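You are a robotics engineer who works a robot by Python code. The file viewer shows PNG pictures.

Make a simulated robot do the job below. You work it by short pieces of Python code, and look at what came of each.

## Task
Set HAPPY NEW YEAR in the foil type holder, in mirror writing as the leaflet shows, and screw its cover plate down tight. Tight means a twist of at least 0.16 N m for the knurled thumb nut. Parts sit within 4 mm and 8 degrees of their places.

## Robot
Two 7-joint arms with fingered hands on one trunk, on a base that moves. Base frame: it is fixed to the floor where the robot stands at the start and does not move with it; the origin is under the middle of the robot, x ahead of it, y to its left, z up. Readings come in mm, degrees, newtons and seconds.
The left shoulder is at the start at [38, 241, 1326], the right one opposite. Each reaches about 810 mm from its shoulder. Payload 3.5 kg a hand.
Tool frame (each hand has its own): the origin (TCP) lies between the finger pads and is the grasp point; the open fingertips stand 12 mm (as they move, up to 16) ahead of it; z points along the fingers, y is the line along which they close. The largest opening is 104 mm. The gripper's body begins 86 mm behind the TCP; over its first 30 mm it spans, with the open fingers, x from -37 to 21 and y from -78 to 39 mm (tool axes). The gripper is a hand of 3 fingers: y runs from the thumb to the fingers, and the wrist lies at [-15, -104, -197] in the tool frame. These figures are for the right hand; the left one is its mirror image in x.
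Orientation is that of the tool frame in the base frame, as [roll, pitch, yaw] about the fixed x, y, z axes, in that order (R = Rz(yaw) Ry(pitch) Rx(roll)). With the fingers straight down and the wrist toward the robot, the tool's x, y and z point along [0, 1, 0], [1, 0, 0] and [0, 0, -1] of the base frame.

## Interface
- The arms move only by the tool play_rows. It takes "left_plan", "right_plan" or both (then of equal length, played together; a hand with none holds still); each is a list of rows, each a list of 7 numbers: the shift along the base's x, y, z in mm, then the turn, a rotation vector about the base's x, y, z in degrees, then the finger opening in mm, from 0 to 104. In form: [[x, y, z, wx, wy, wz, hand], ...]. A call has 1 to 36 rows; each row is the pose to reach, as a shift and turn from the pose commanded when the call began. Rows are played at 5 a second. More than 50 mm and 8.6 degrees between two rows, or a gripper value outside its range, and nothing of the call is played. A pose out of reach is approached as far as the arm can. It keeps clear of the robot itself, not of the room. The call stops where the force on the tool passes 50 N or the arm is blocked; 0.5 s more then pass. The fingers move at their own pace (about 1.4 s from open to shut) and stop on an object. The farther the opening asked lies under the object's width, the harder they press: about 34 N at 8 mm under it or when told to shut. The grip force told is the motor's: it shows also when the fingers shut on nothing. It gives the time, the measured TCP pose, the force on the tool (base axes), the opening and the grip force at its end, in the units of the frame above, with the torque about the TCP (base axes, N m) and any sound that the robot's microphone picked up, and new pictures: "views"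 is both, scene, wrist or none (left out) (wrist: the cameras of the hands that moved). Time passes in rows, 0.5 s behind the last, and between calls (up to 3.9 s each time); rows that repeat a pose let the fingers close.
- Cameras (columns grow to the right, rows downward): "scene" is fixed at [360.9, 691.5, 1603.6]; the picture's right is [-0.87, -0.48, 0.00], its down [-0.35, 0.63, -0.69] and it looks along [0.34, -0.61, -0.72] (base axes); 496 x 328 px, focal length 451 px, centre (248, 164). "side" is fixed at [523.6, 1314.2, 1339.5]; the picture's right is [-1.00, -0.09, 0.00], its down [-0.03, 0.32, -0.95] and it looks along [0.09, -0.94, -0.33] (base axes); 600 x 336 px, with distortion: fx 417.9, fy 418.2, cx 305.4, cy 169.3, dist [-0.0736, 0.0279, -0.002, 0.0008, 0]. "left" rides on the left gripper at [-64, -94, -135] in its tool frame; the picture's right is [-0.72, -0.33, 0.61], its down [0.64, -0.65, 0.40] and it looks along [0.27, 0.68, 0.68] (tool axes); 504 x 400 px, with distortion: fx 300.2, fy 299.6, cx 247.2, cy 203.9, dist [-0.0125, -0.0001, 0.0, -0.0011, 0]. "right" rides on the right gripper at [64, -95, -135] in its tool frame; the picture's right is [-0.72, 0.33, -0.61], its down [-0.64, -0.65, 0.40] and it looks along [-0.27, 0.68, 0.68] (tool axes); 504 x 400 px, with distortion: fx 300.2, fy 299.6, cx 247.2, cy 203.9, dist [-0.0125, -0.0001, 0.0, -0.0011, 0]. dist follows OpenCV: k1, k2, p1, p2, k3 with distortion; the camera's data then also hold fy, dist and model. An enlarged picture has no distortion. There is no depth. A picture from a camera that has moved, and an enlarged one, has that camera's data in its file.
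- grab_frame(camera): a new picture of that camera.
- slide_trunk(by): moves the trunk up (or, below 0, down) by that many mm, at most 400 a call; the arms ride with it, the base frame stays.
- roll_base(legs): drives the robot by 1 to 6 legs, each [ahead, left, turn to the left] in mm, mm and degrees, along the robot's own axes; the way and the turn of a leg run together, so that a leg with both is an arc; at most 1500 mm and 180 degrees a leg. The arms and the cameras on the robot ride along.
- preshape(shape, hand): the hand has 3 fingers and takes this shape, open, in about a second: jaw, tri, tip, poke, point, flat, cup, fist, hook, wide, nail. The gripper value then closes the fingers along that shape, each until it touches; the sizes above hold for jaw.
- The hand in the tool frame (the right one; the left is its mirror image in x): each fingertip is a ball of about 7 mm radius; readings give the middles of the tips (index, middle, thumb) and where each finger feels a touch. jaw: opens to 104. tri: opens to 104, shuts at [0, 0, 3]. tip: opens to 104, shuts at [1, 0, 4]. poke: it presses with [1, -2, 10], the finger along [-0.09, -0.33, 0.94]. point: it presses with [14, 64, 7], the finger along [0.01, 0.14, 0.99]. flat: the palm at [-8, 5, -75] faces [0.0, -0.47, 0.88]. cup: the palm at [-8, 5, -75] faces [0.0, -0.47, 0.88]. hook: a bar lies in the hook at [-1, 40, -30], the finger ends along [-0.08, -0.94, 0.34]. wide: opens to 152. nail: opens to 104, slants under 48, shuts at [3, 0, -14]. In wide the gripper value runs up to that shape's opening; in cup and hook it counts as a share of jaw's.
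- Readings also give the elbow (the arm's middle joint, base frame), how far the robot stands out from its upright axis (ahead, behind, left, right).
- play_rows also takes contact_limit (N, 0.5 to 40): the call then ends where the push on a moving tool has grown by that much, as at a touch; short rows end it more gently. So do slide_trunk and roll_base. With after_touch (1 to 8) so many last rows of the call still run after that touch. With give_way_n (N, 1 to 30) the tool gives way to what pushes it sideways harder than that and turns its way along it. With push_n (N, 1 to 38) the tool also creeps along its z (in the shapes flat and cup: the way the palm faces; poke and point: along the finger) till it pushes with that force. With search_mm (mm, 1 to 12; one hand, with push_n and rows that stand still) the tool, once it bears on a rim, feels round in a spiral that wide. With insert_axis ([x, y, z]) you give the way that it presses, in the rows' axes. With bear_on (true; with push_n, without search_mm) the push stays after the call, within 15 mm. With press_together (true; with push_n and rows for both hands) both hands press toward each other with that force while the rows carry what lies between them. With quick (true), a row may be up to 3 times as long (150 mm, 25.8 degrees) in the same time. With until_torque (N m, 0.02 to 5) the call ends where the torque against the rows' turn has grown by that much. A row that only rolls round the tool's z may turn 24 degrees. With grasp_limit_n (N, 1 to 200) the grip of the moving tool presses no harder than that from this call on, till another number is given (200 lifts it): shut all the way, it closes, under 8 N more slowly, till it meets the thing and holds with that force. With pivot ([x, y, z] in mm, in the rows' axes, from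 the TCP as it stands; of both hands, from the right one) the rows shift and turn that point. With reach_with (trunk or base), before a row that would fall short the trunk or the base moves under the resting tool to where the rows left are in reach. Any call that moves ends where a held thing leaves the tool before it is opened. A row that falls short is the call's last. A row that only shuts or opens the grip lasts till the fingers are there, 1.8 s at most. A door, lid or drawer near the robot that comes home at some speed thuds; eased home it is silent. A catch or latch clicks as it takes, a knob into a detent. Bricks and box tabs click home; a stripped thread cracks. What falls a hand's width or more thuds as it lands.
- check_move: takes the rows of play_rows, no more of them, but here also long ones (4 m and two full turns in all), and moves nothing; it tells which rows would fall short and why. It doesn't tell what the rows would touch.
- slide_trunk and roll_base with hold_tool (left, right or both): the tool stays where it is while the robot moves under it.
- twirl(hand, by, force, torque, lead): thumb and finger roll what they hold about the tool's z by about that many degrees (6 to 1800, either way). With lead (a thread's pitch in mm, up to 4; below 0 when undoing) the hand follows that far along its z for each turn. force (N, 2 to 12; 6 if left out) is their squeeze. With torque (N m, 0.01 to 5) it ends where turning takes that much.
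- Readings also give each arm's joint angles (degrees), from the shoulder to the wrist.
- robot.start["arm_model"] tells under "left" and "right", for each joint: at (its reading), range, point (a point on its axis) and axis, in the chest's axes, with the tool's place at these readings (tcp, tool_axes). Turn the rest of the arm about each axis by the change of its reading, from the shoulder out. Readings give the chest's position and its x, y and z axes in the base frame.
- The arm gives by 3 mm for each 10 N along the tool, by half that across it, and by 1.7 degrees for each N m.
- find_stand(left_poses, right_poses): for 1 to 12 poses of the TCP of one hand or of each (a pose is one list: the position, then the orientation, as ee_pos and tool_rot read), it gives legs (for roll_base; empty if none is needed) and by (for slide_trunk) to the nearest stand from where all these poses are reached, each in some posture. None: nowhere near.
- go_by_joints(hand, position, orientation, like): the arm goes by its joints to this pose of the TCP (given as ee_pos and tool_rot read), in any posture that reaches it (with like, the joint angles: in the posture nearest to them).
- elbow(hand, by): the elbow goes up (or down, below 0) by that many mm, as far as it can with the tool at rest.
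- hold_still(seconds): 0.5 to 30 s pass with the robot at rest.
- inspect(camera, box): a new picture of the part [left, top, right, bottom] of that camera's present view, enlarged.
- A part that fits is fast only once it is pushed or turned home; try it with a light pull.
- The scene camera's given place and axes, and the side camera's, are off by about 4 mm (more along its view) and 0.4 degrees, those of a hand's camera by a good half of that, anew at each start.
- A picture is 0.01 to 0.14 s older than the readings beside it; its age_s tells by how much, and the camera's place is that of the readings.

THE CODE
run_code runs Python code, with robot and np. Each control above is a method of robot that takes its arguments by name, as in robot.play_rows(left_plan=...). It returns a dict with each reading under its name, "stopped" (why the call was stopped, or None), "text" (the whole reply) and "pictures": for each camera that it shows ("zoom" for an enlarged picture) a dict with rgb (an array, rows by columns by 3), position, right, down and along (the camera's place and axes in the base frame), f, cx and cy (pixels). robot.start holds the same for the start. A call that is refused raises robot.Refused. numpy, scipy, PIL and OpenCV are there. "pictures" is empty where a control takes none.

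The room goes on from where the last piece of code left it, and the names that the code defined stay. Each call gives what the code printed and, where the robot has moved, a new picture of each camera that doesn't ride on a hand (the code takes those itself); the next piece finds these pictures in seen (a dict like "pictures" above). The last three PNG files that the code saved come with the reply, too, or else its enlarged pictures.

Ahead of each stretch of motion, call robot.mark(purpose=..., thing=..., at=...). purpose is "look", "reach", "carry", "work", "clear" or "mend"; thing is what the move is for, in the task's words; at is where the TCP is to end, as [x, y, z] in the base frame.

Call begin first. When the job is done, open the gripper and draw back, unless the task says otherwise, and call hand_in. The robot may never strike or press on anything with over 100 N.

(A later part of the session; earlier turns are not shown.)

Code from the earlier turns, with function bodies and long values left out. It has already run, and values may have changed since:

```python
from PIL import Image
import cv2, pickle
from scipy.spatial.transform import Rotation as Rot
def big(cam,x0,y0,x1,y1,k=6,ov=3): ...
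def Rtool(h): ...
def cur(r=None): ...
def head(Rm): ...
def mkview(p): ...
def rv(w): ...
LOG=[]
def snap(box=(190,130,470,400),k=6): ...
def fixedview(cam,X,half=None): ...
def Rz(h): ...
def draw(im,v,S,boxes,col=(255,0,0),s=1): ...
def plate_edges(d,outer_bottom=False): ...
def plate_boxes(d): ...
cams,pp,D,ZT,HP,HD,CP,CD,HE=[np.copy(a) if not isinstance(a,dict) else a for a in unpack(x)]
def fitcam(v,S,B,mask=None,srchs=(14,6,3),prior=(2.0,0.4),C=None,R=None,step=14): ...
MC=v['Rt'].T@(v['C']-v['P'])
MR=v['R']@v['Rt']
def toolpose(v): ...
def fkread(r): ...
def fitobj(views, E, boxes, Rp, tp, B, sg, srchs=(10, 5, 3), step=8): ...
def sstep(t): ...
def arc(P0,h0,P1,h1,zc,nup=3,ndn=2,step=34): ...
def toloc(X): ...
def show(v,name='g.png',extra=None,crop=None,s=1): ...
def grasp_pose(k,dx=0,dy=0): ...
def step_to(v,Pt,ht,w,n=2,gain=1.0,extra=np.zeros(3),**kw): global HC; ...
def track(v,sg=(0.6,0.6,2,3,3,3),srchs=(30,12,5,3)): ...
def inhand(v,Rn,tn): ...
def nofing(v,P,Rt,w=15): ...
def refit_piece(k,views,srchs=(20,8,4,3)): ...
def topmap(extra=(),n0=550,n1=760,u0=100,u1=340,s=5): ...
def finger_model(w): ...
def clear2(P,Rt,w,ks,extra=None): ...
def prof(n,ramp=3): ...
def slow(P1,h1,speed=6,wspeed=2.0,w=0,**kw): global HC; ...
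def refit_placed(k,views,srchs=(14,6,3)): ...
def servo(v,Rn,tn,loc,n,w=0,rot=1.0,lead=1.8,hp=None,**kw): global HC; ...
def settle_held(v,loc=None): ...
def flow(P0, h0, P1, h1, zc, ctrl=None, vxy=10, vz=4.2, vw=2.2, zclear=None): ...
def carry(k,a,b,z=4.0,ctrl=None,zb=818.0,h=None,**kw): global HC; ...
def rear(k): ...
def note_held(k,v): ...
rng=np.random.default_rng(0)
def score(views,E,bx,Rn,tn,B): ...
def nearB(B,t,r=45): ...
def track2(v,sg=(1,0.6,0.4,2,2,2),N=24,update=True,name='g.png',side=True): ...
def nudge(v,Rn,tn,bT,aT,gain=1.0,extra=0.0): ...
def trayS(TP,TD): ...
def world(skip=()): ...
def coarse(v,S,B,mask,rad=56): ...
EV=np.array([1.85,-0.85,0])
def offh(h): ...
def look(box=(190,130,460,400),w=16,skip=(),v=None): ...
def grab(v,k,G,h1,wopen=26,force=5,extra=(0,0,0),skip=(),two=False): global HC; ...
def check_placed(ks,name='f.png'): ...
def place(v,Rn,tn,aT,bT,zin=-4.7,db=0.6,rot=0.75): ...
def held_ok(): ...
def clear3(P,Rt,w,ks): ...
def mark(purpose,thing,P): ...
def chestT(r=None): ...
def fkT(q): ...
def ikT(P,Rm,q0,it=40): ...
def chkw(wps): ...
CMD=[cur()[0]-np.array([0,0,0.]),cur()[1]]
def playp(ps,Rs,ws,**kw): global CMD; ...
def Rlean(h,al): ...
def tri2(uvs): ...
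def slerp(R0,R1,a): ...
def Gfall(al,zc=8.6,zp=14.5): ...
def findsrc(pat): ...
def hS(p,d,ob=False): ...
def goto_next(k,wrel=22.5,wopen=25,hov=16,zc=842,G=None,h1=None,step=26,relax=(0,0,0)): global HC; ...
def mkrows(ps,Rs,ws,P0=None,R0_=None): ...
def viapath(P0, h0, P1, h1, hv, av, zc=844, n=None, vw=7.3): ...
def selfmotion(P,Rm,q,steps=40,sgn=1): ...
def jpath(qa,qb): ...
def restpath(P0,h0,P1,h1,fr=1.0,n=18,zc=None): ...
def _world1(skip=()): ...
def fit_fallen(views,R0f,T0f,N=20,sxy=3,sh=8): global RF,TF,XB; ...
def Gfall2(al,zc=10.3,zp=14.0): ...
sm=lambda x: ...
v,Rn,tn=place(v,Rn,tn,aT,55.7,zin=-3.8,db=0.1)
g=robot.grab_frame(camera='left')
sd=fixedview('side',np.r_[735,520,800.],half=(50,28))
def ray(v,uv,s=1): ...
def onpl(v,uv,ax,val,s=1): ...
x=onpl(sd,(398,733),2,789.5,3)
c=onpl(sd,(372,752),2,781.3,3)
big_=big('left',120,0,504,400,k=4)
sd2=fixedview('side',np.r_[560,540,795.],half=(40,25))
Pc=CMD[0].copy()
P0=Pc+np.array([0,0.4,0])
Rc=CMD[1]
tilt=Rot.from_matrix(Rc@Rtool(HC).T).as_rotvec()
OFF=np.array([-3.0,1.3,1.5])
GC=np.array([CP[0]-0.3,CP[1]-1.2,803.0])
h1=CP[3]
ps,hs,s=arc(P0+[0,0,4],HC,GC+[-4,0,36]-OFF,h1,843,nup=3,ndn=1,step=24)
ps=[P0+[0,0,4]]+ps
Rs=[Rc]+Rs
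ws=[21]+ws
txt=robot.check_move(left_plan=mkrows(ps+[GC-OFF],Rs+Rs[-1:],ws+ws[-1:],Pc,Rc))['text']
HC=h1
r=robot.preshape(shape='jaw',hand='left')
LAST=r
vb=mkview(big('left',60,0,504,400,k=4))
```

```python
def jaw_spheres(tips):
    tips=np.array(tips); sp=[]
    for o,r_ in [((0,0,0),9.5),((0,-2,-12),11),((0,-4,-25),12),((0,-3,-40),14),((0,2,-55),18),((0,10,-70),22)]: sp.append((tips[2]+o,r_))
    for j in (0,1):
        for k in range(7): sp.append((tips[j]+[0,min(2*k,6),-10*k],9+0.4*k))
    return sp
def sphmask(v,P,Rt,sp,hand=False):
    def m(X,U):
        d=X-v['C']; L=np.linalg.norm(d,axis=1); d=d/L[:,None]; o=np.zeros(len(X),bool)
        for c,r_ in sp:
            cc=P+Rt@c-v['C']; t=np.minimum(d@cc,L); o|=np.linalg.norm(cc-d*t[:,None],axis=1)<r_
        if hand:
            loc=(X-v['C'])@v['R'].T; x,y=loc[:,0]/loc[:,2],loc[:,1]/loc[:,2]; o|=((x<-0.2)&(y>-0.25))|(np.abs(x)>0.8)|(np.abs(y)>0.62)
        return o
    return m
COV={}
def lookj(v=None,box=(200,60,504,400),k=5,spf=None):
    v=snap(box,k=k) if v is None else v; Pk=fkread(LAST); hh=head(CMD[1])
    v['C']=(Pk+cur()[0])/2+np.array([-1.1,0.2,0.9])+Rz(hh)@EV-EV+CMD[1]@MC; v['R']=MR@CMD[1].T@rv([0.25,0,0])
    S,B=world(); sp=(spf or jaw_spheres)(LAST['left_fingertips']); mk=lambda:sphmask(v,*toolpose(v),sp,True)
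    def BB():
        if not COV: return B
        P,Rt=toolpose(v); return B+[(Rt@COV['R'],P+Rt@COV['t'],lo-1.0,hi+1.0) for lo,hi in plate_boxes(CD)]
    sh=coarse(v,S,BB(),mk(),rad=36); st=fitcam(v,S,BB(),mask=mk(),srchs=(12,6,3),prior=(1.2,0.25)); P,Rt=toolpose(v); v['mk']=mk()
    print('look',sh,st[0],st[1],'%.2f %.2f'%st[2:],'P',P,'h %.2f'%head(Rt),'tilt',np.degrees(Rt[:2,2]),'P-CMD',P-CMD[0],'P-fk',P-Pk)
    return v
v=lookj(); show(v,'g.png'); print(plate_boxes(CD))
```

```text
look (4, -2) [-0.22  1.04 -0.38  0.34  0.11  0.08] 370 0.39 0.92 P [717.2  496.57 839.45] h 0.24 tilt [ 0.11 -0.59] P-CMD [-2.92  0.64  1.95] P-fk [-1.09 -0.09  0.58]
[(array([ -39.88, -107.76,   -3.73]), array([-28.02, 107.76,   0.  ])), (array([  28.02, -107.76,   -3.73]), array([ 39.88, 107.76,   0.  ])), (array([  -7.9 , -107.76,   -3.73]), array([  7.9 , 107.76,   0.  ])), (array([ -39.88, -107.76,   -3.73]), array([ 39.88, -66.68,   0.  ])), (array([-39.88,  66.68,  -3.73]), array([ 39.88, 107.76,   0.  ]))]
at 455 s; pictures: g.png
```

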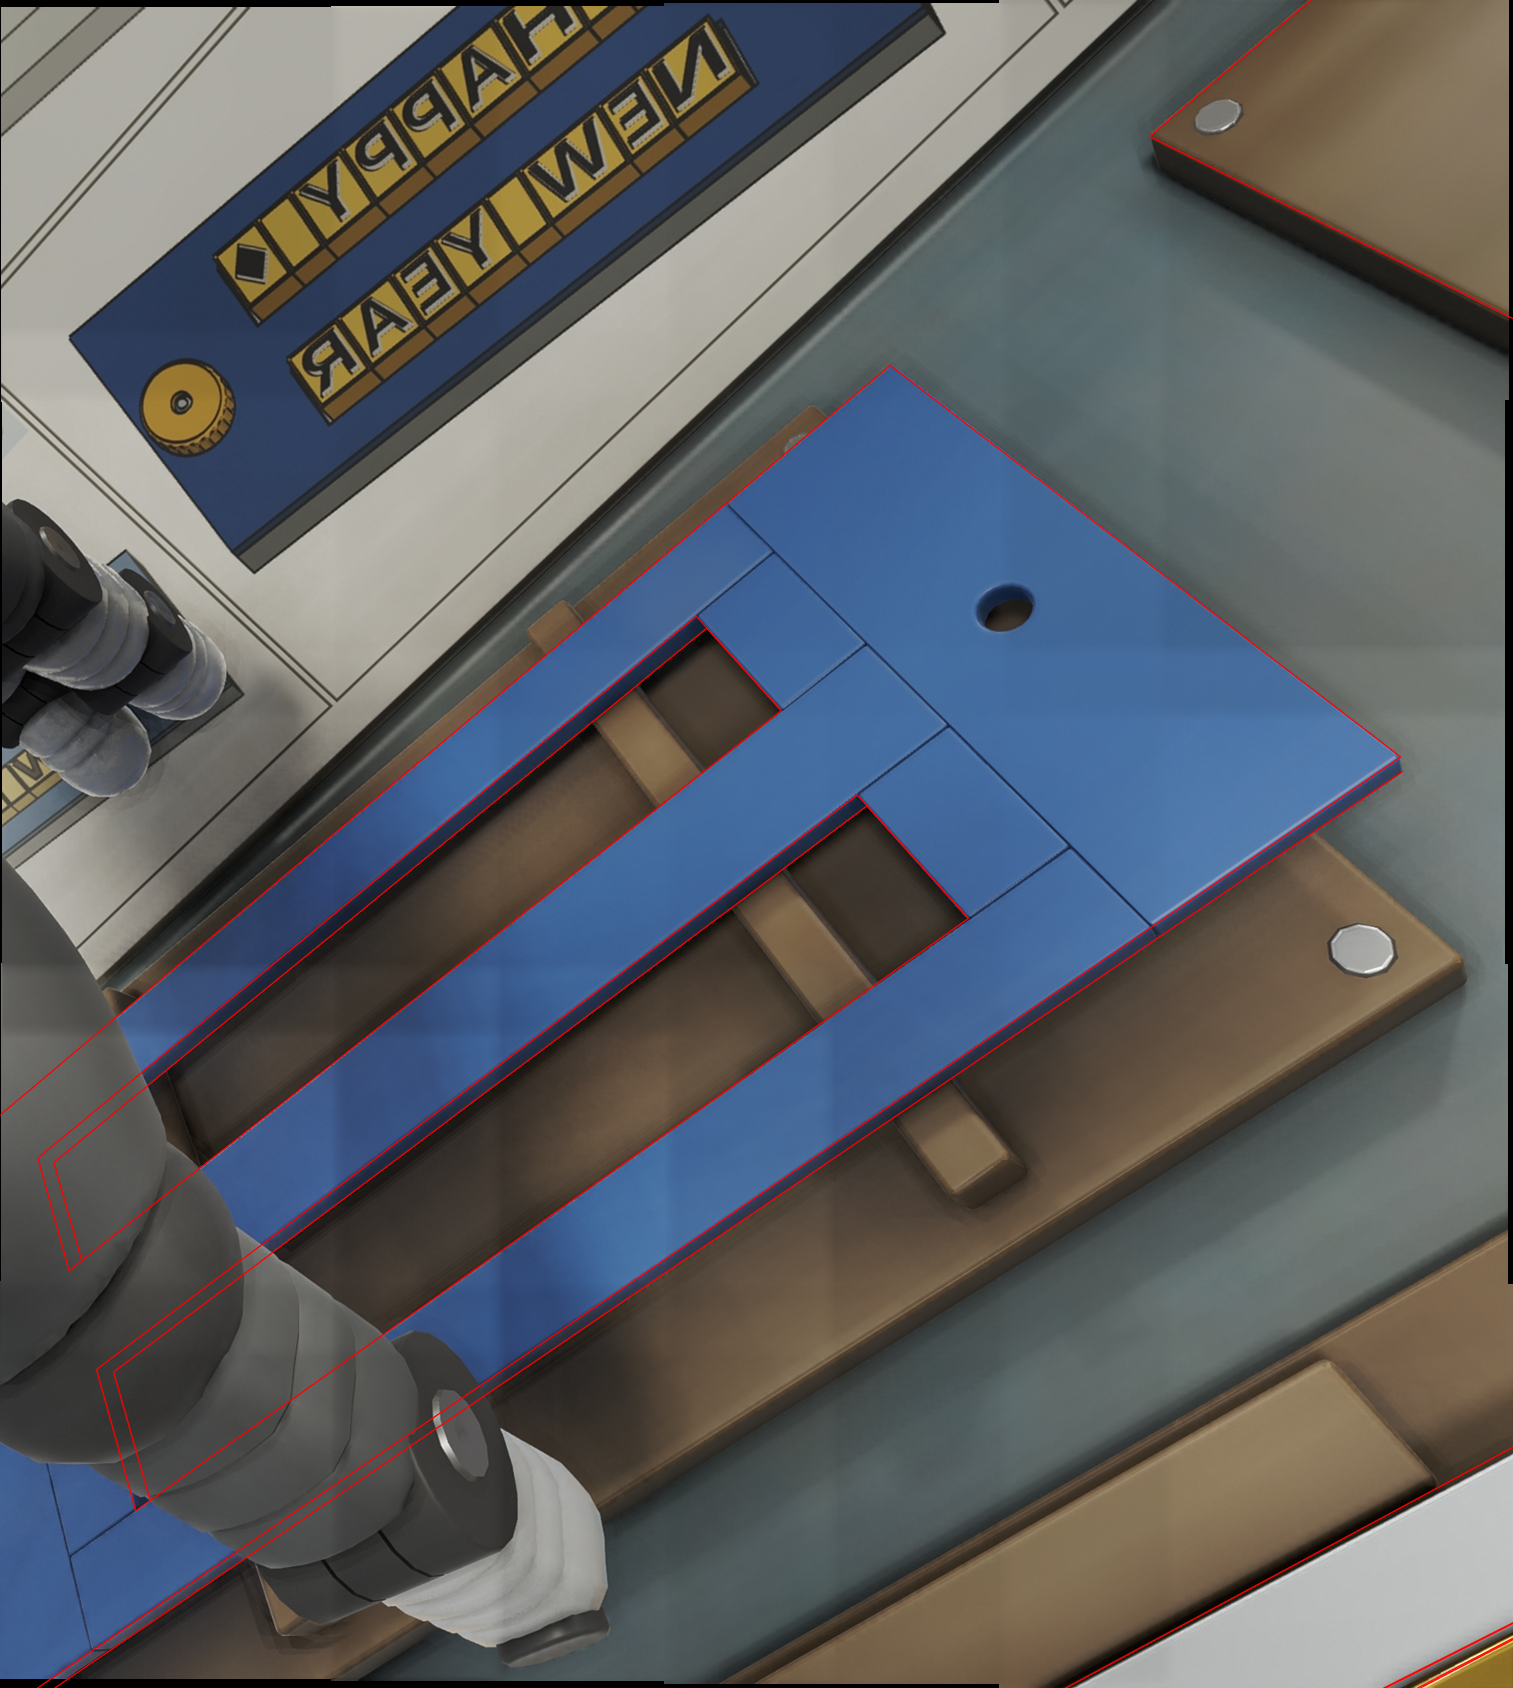

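```python
P,Rt=toolpose(v); GC=np.array([CP[0]-0.2,CP[1]-1.0,805.0]); dP=GC-P; print(dP)
Rg=rv([0.3,0.1,0])@Rz(0.05)@CMD[1] if False else CMD[1]
t=prof(7,2); ps=[CMD[0]+dP*np.array([min(1,a*1.5),min(1,a*1.5),a]) for a in t]
r=playp(ps,[Rg]*7,[91]*7,contact_limit=4); print(r['left_fingertips'],r.get('left_touch'))
v=lookj(); P,Rt=toolpose(v); print([P+Rt@np.array(x) for x in r['left_fingertips']])
sd=fixedview('side',GC); show(sd,'f.png',s=3); show(v,'g.png')
```

```text
[  4.02   0.86 -34.45]
t 458.9 stop None P [723.1  496.97 804.2 ] h 0.40 tilt [ 0.  -0.2] F [ 0.03 -0.1   0.8 ] w 93.3 gf 0.1
   q [26.4, 73.2, -76.2, 84.4, -0.2, -19.3, 98.2]
[[-5.7, 52.4, 3.4], [10.9, 52.3, 4.0], [-0.3, -54.6, 2.5]] None
look (2, -2) [-0.62  0.03  0.13  0.03  0.12 -0.09] 304 0.30 0.89 P [721.05 497.32 804.81] h 0.41 tilt [ 0.12 -0.28] P-CMD [-3.1   0.54  1.77] P-fk [-1.15 -0.25  1.32]
[array([773.49, 491.97, 801.55]), array([773.28, 508.57, 800.87]), array([666.46, 496.62, 802.2 ])]
at 459 s; pictures: scene, side, f.png, g.png
```

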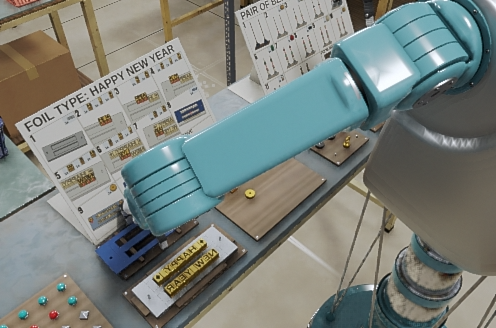

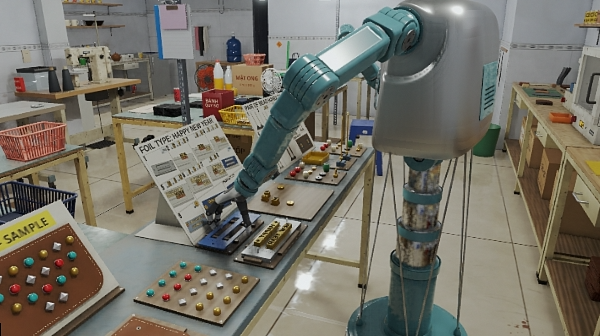

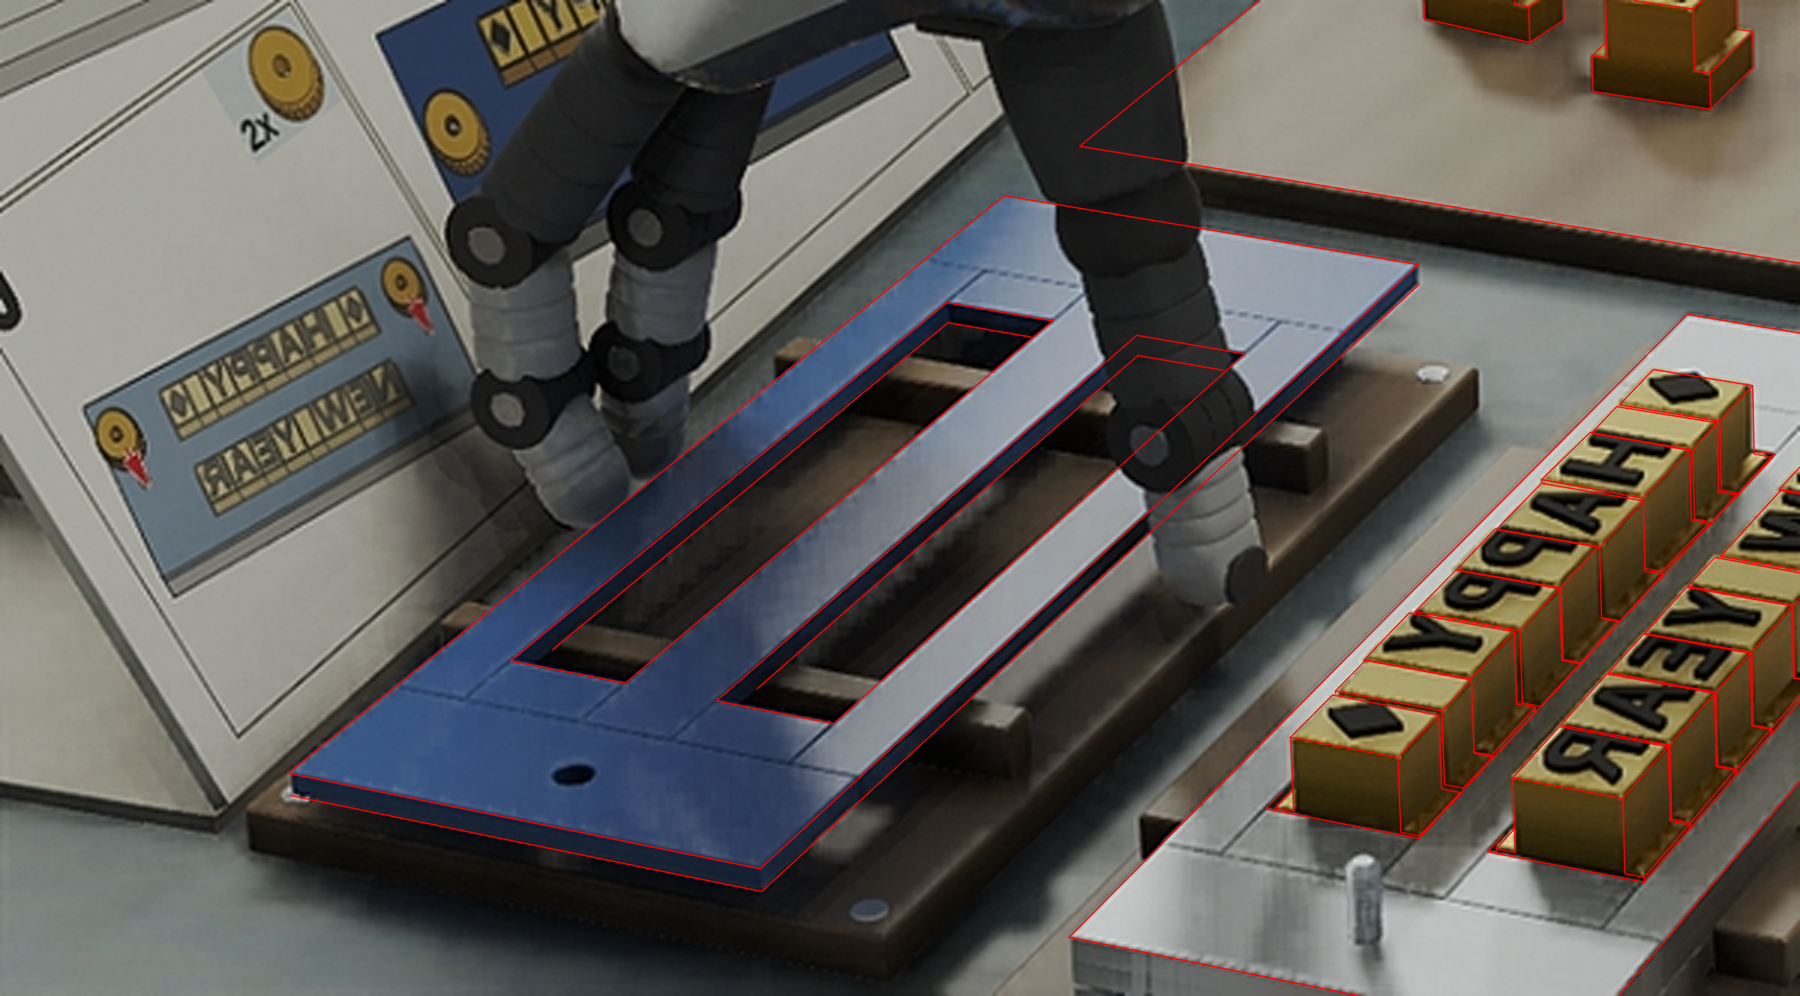

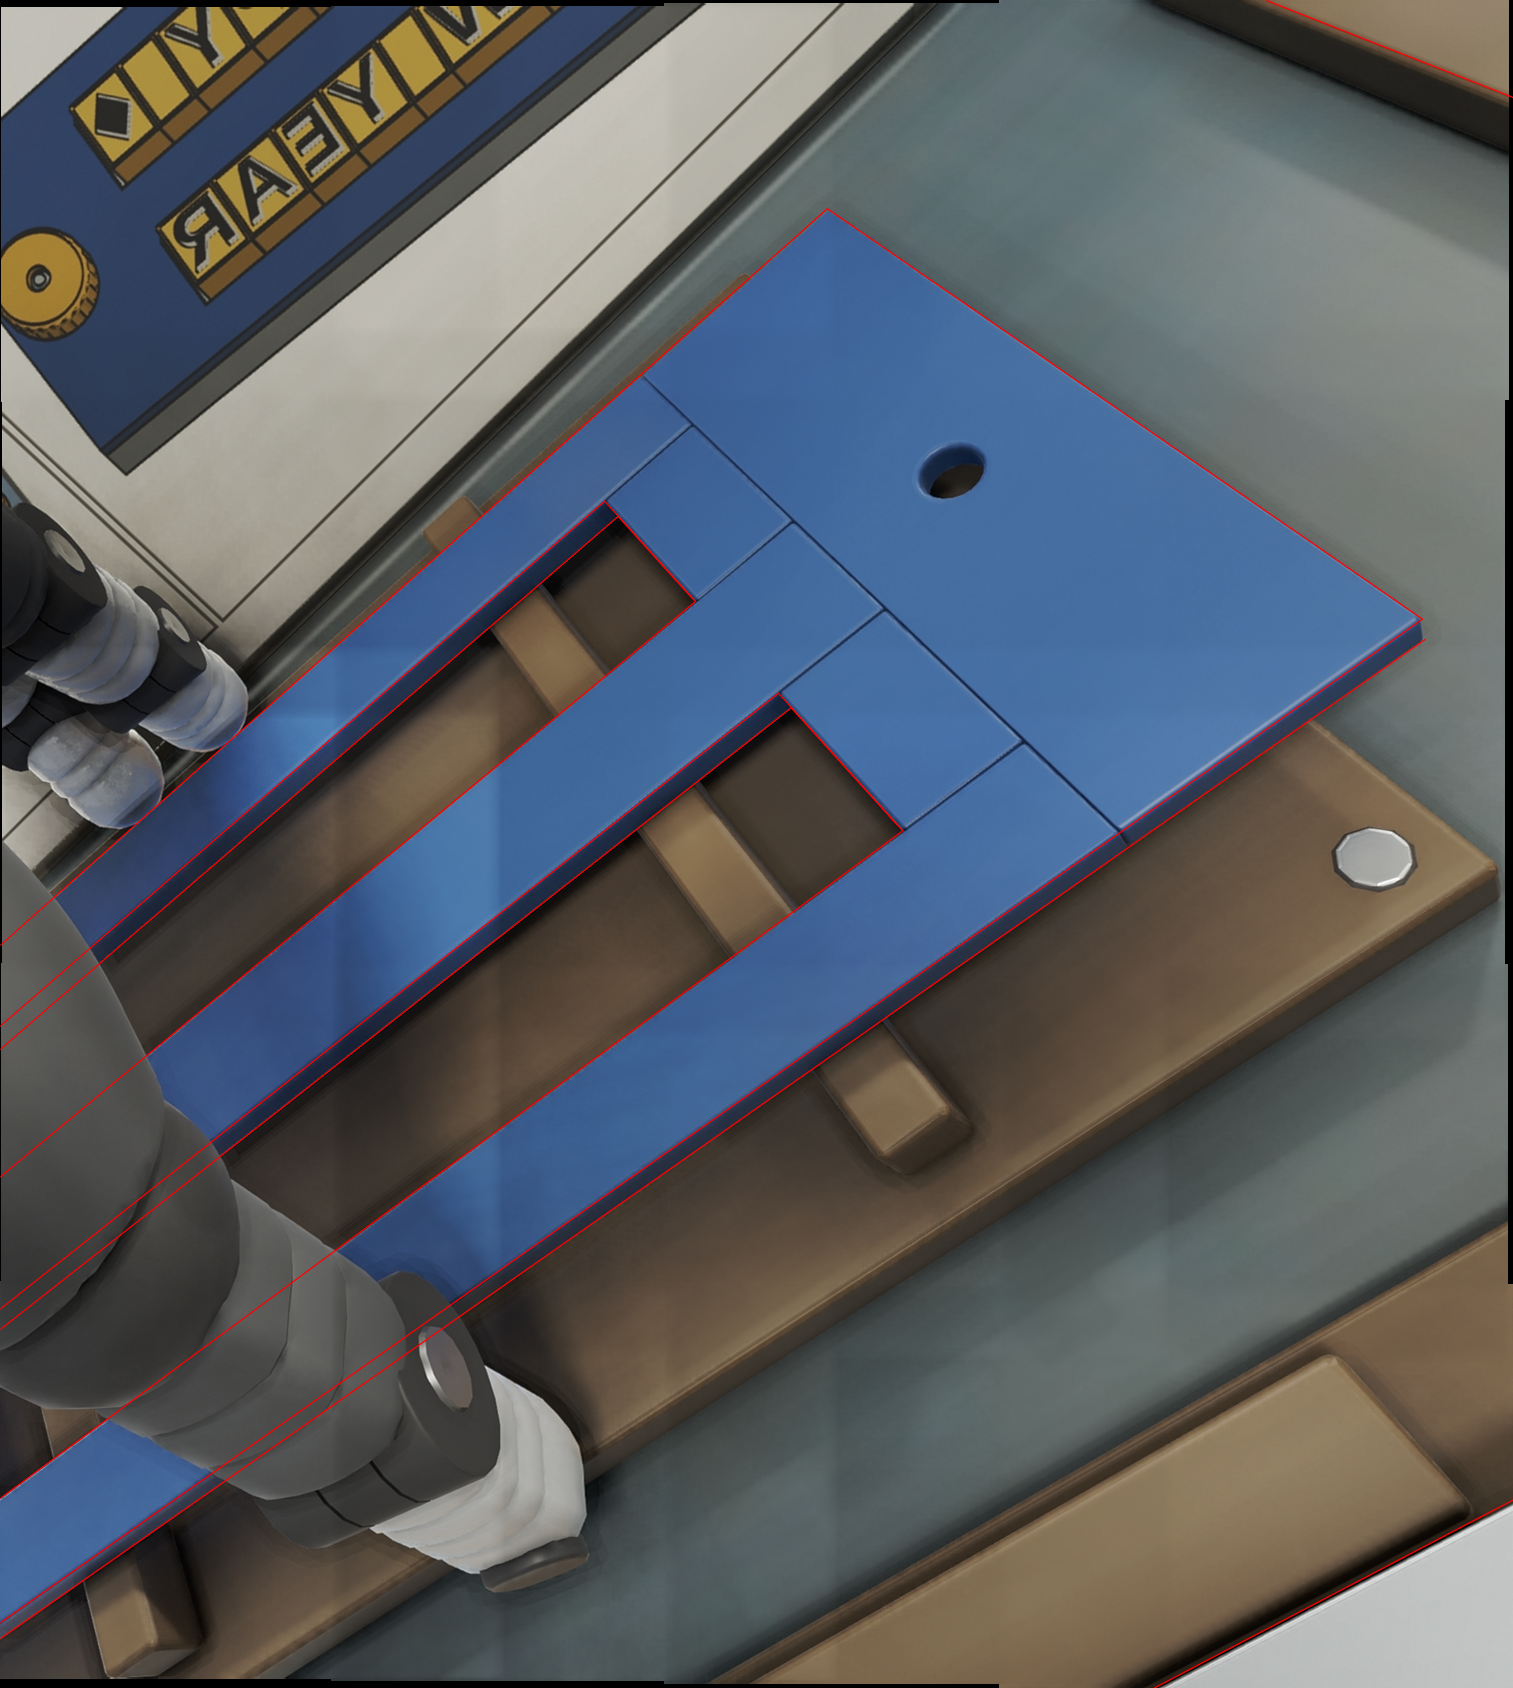

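```python
p=CMD[0]+np.array([0.8,0,-2.2])
r=playp([p,p,p,p],[CMD[1]]*4,[91,60,60,60],grasp_limit_n=11); print(r['left_fingertips'],r.get('left_touch'))
CP0=CP.copy(); CP=None
v=lookj(); P,Rt=toolpose(v)
def track_cover(v,Rp,tp,N=6,sg=(2,2,1.5,1,1,1),use=('side','scene'),name='g.png'):
    P,Rt=toolpose(v); S,B=world(); E=plate_edges(CD,True); bx=plate_boxes(CD); sp=jaw_spheres(LAST['left_fingertips'])
    sd=fixedview('side',tp+[0,25,0],half=(50,28)); views=[(v,v['mk'],1),(sd,sphmask(sd,P,Rt,sp),0.5)]; res=[]
    for i in range(N):
        R1=rv(rng.normal(size=3)*[.5,.5,.4]*(i>0))@Rp; t1=tp+rng.normal(size=3)*0.7*(i>0)
        Rn,tn,d,st=fitobj(views,E,bx,R1,t1,B,sg,srchs=(14,7,3),step=14); res.append((score(views,E,bx,Rn,tn,B),Rn,tn,st))
    res.sort(key=lambda x:-x[0]); _,Rn,tn,st=res[0]
    COV.update(R=Rt.T@Rn,t=Rt.T@(tn-P)); Rl=Rz(HP[3]).T@Rn
    print('cover',np.round([x[0] for x in res]),st,'in tool',COV['t'],'| pos',tn,'local',toloc(tn),'yaw %.2f'%np.degrees(np.arctan2(Rl[1,0],Rl[0,0])),'tilt',np.degrees(Rl[:2,2]))
    BB=B+[(Rn,tn,lo,hi) for lo,hi in bx]
    a=v['rgb'].copy(); draw(a,v,S,BB); draw(a,v,E@Rn.T+tn,BB,(0,255,0)); Image.fromarray(a).save(name)
    b=cv2.resize(sd['rgb'],None,fx=3,fy=3,interpolation=cv2.INTER_CUBIC); draw(b,sd,S,BB,s=3); draw(b,sd,E@Rn.T+tn,BB,(0,255,0),s=3); Image.fromarray(b).save('f.png')
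    return Rn,tn
Rn,tn=track_cover(v,Rz(CP0[3]),CP0[:3]); print([Rn.T@(P+Rt@np.array(x)-tn) for x in r['left_fingertips']])
```

```text
t 460.4 stop None P [722.93 497.96 801.1 ] h 0.40 tilt [ 0.  -0.2] F [ 0.37 -0.21  0.1 ] w 79.2 gf 10.3
   q [26.3, 72.8, -76.2, 83.7, -0.3, -19.0, 98.1]
[[-6.1, 43.9, 4.5], [11.2, 45.3, 3.4], [-0.2, -45.9, 3.6]] [[-6.4, 38.6, 4.0], [11.3, 39.0, 4.1], [-1.0, -41.3, 2.0]]
look (-36, 12) [ 0.38  0.    0.01 -0.    0.04  0.  ] 2 0.02 1.00 P [721.5  493.91 799.67] h 0.32 tilt [ 0.04 -0.25] P-CMD [-3.44 -2.86 -1.18] P-fk [-0.72 -4.48 -1.21]
cover [596. 542. 523. 519. 517. 255.] [(86, 0.42), (154, 0.32)] in tool [ 4.89 -1.51 -2.5 ] | pos [719.97 498.8  802.15] local [128.33   0.46   1.01] yaw 0.26 tilt [-0.31  0.01]
[array([ 45.32, -11.25,  -7.17]), array([46.81,  6.05, -6.15]), array([-44.45,  -4.88,  -5.87])]
at 460 s; pictures: scene, side, g.png, f.png
```

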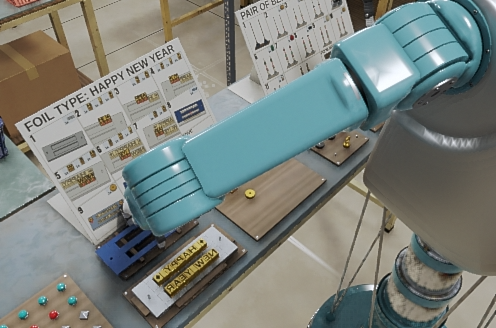

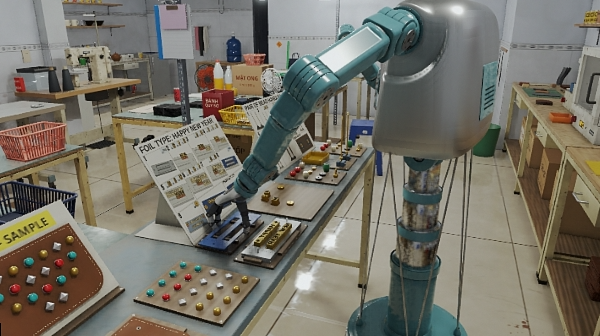

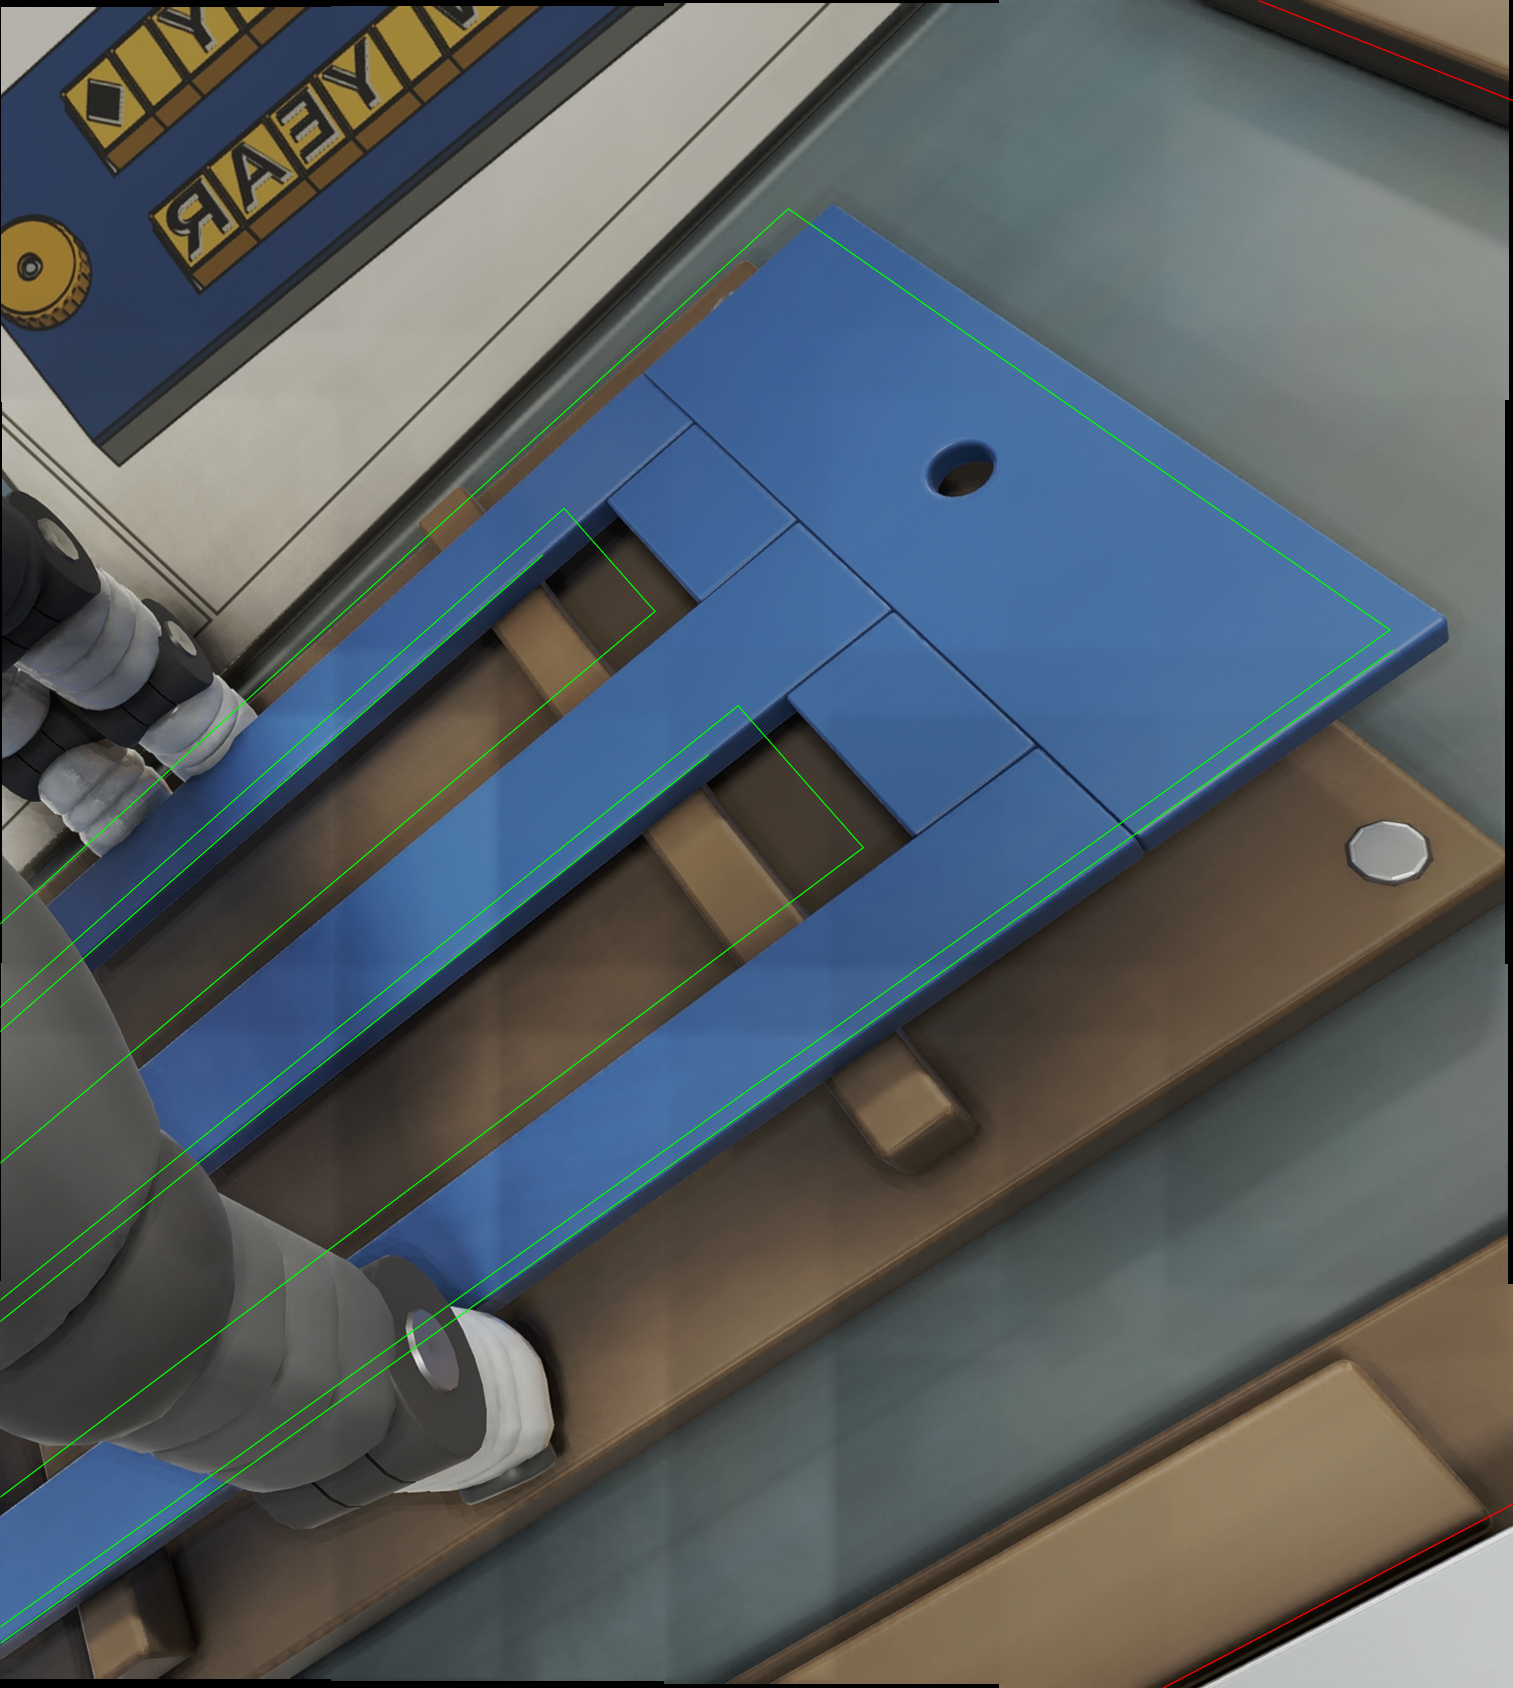

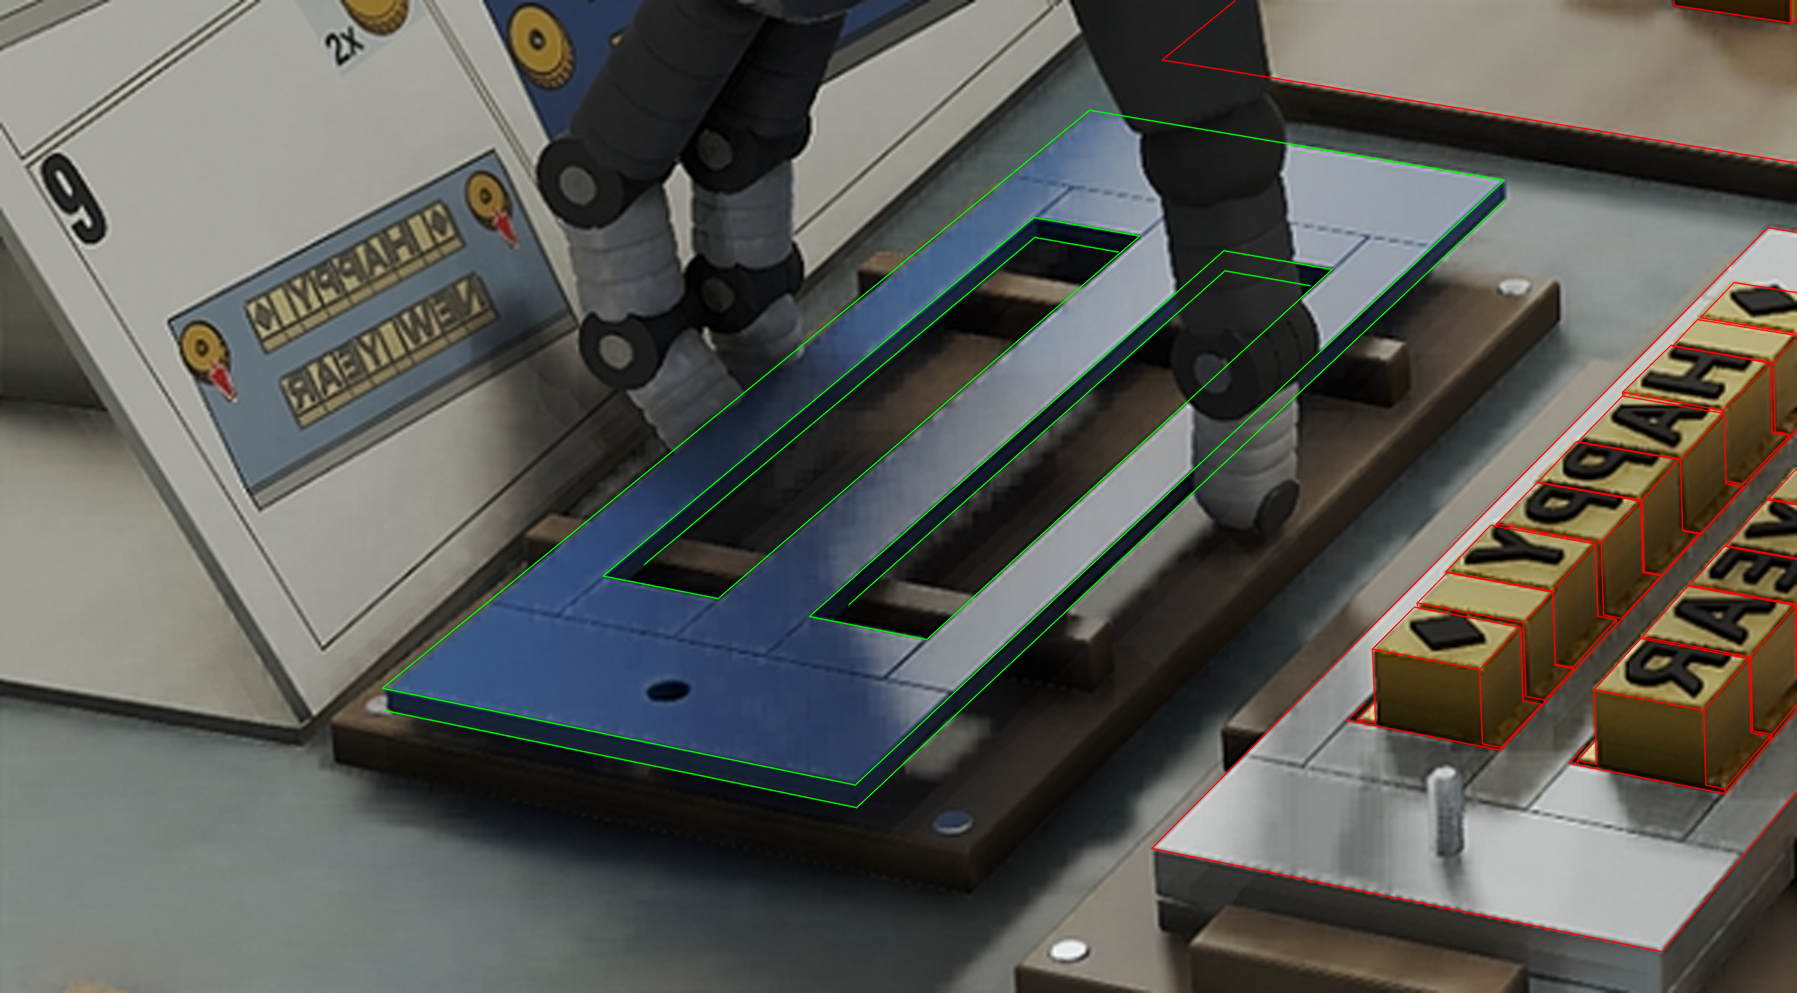

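```python
sd=fixedview('side',tn+[0,25,0],half=(50,28)); E=plate_edges(CD,True); bx=plate_boxes(CD); sp=jaw_spheres(LAST['left_fingertips'])
Rn,tn,d,st=fitobj([(sd,sphmask(sd,CMD[0]+[-3,.5,1.8],CMD[1],sp),1)],E,bx,Rz(0.32),np.array([720,498.42,802.18]),world()[1],(2,.3,.05,.05,.05,1),srchs=(5,3,2),step=10)
CP=np.r_[tn,0.32+d[5]]; print(CP,st); COV.clear()
v=lookj(v=v); P,Rt=toolpose(v); CP=None
Rn,tn=track_cover(v,Rn,tn,N=2); print([Rn.T@(P+Rt@np.array(x)-tn) for x in LAST['left_fingertips']])
```

```text
[719.81 498.68 802.17   0.55] [(212, 0.17)]
look (4, 6) [-0.18  0.05 -0.24  0.06  0.14 -0.09] 283 0.36 0.91 P [722.14 497.74 802.1 ] h 0.40 tilt [ 0.14 -0.31] P-CMD [-2.8   0.96  1.25] P-fk [-0.08 -0.65  1.22]
cover [962. 962.] [(279, 0.35), (152, 0.16)] in tool [ 0.95 -2.3  -0.04] | pos [719.83 498.68 802.13] local [128.2    0.34   1.  ] yaw 0.19 tilt [0.01 0.03]
[array([46.2 , -7.19, -4.39]), array([47.64, 10.12, -3.37]), array([-43.59,  -1.07,  -3.75])]
at 460 s; pictures: g.png, f.png
```

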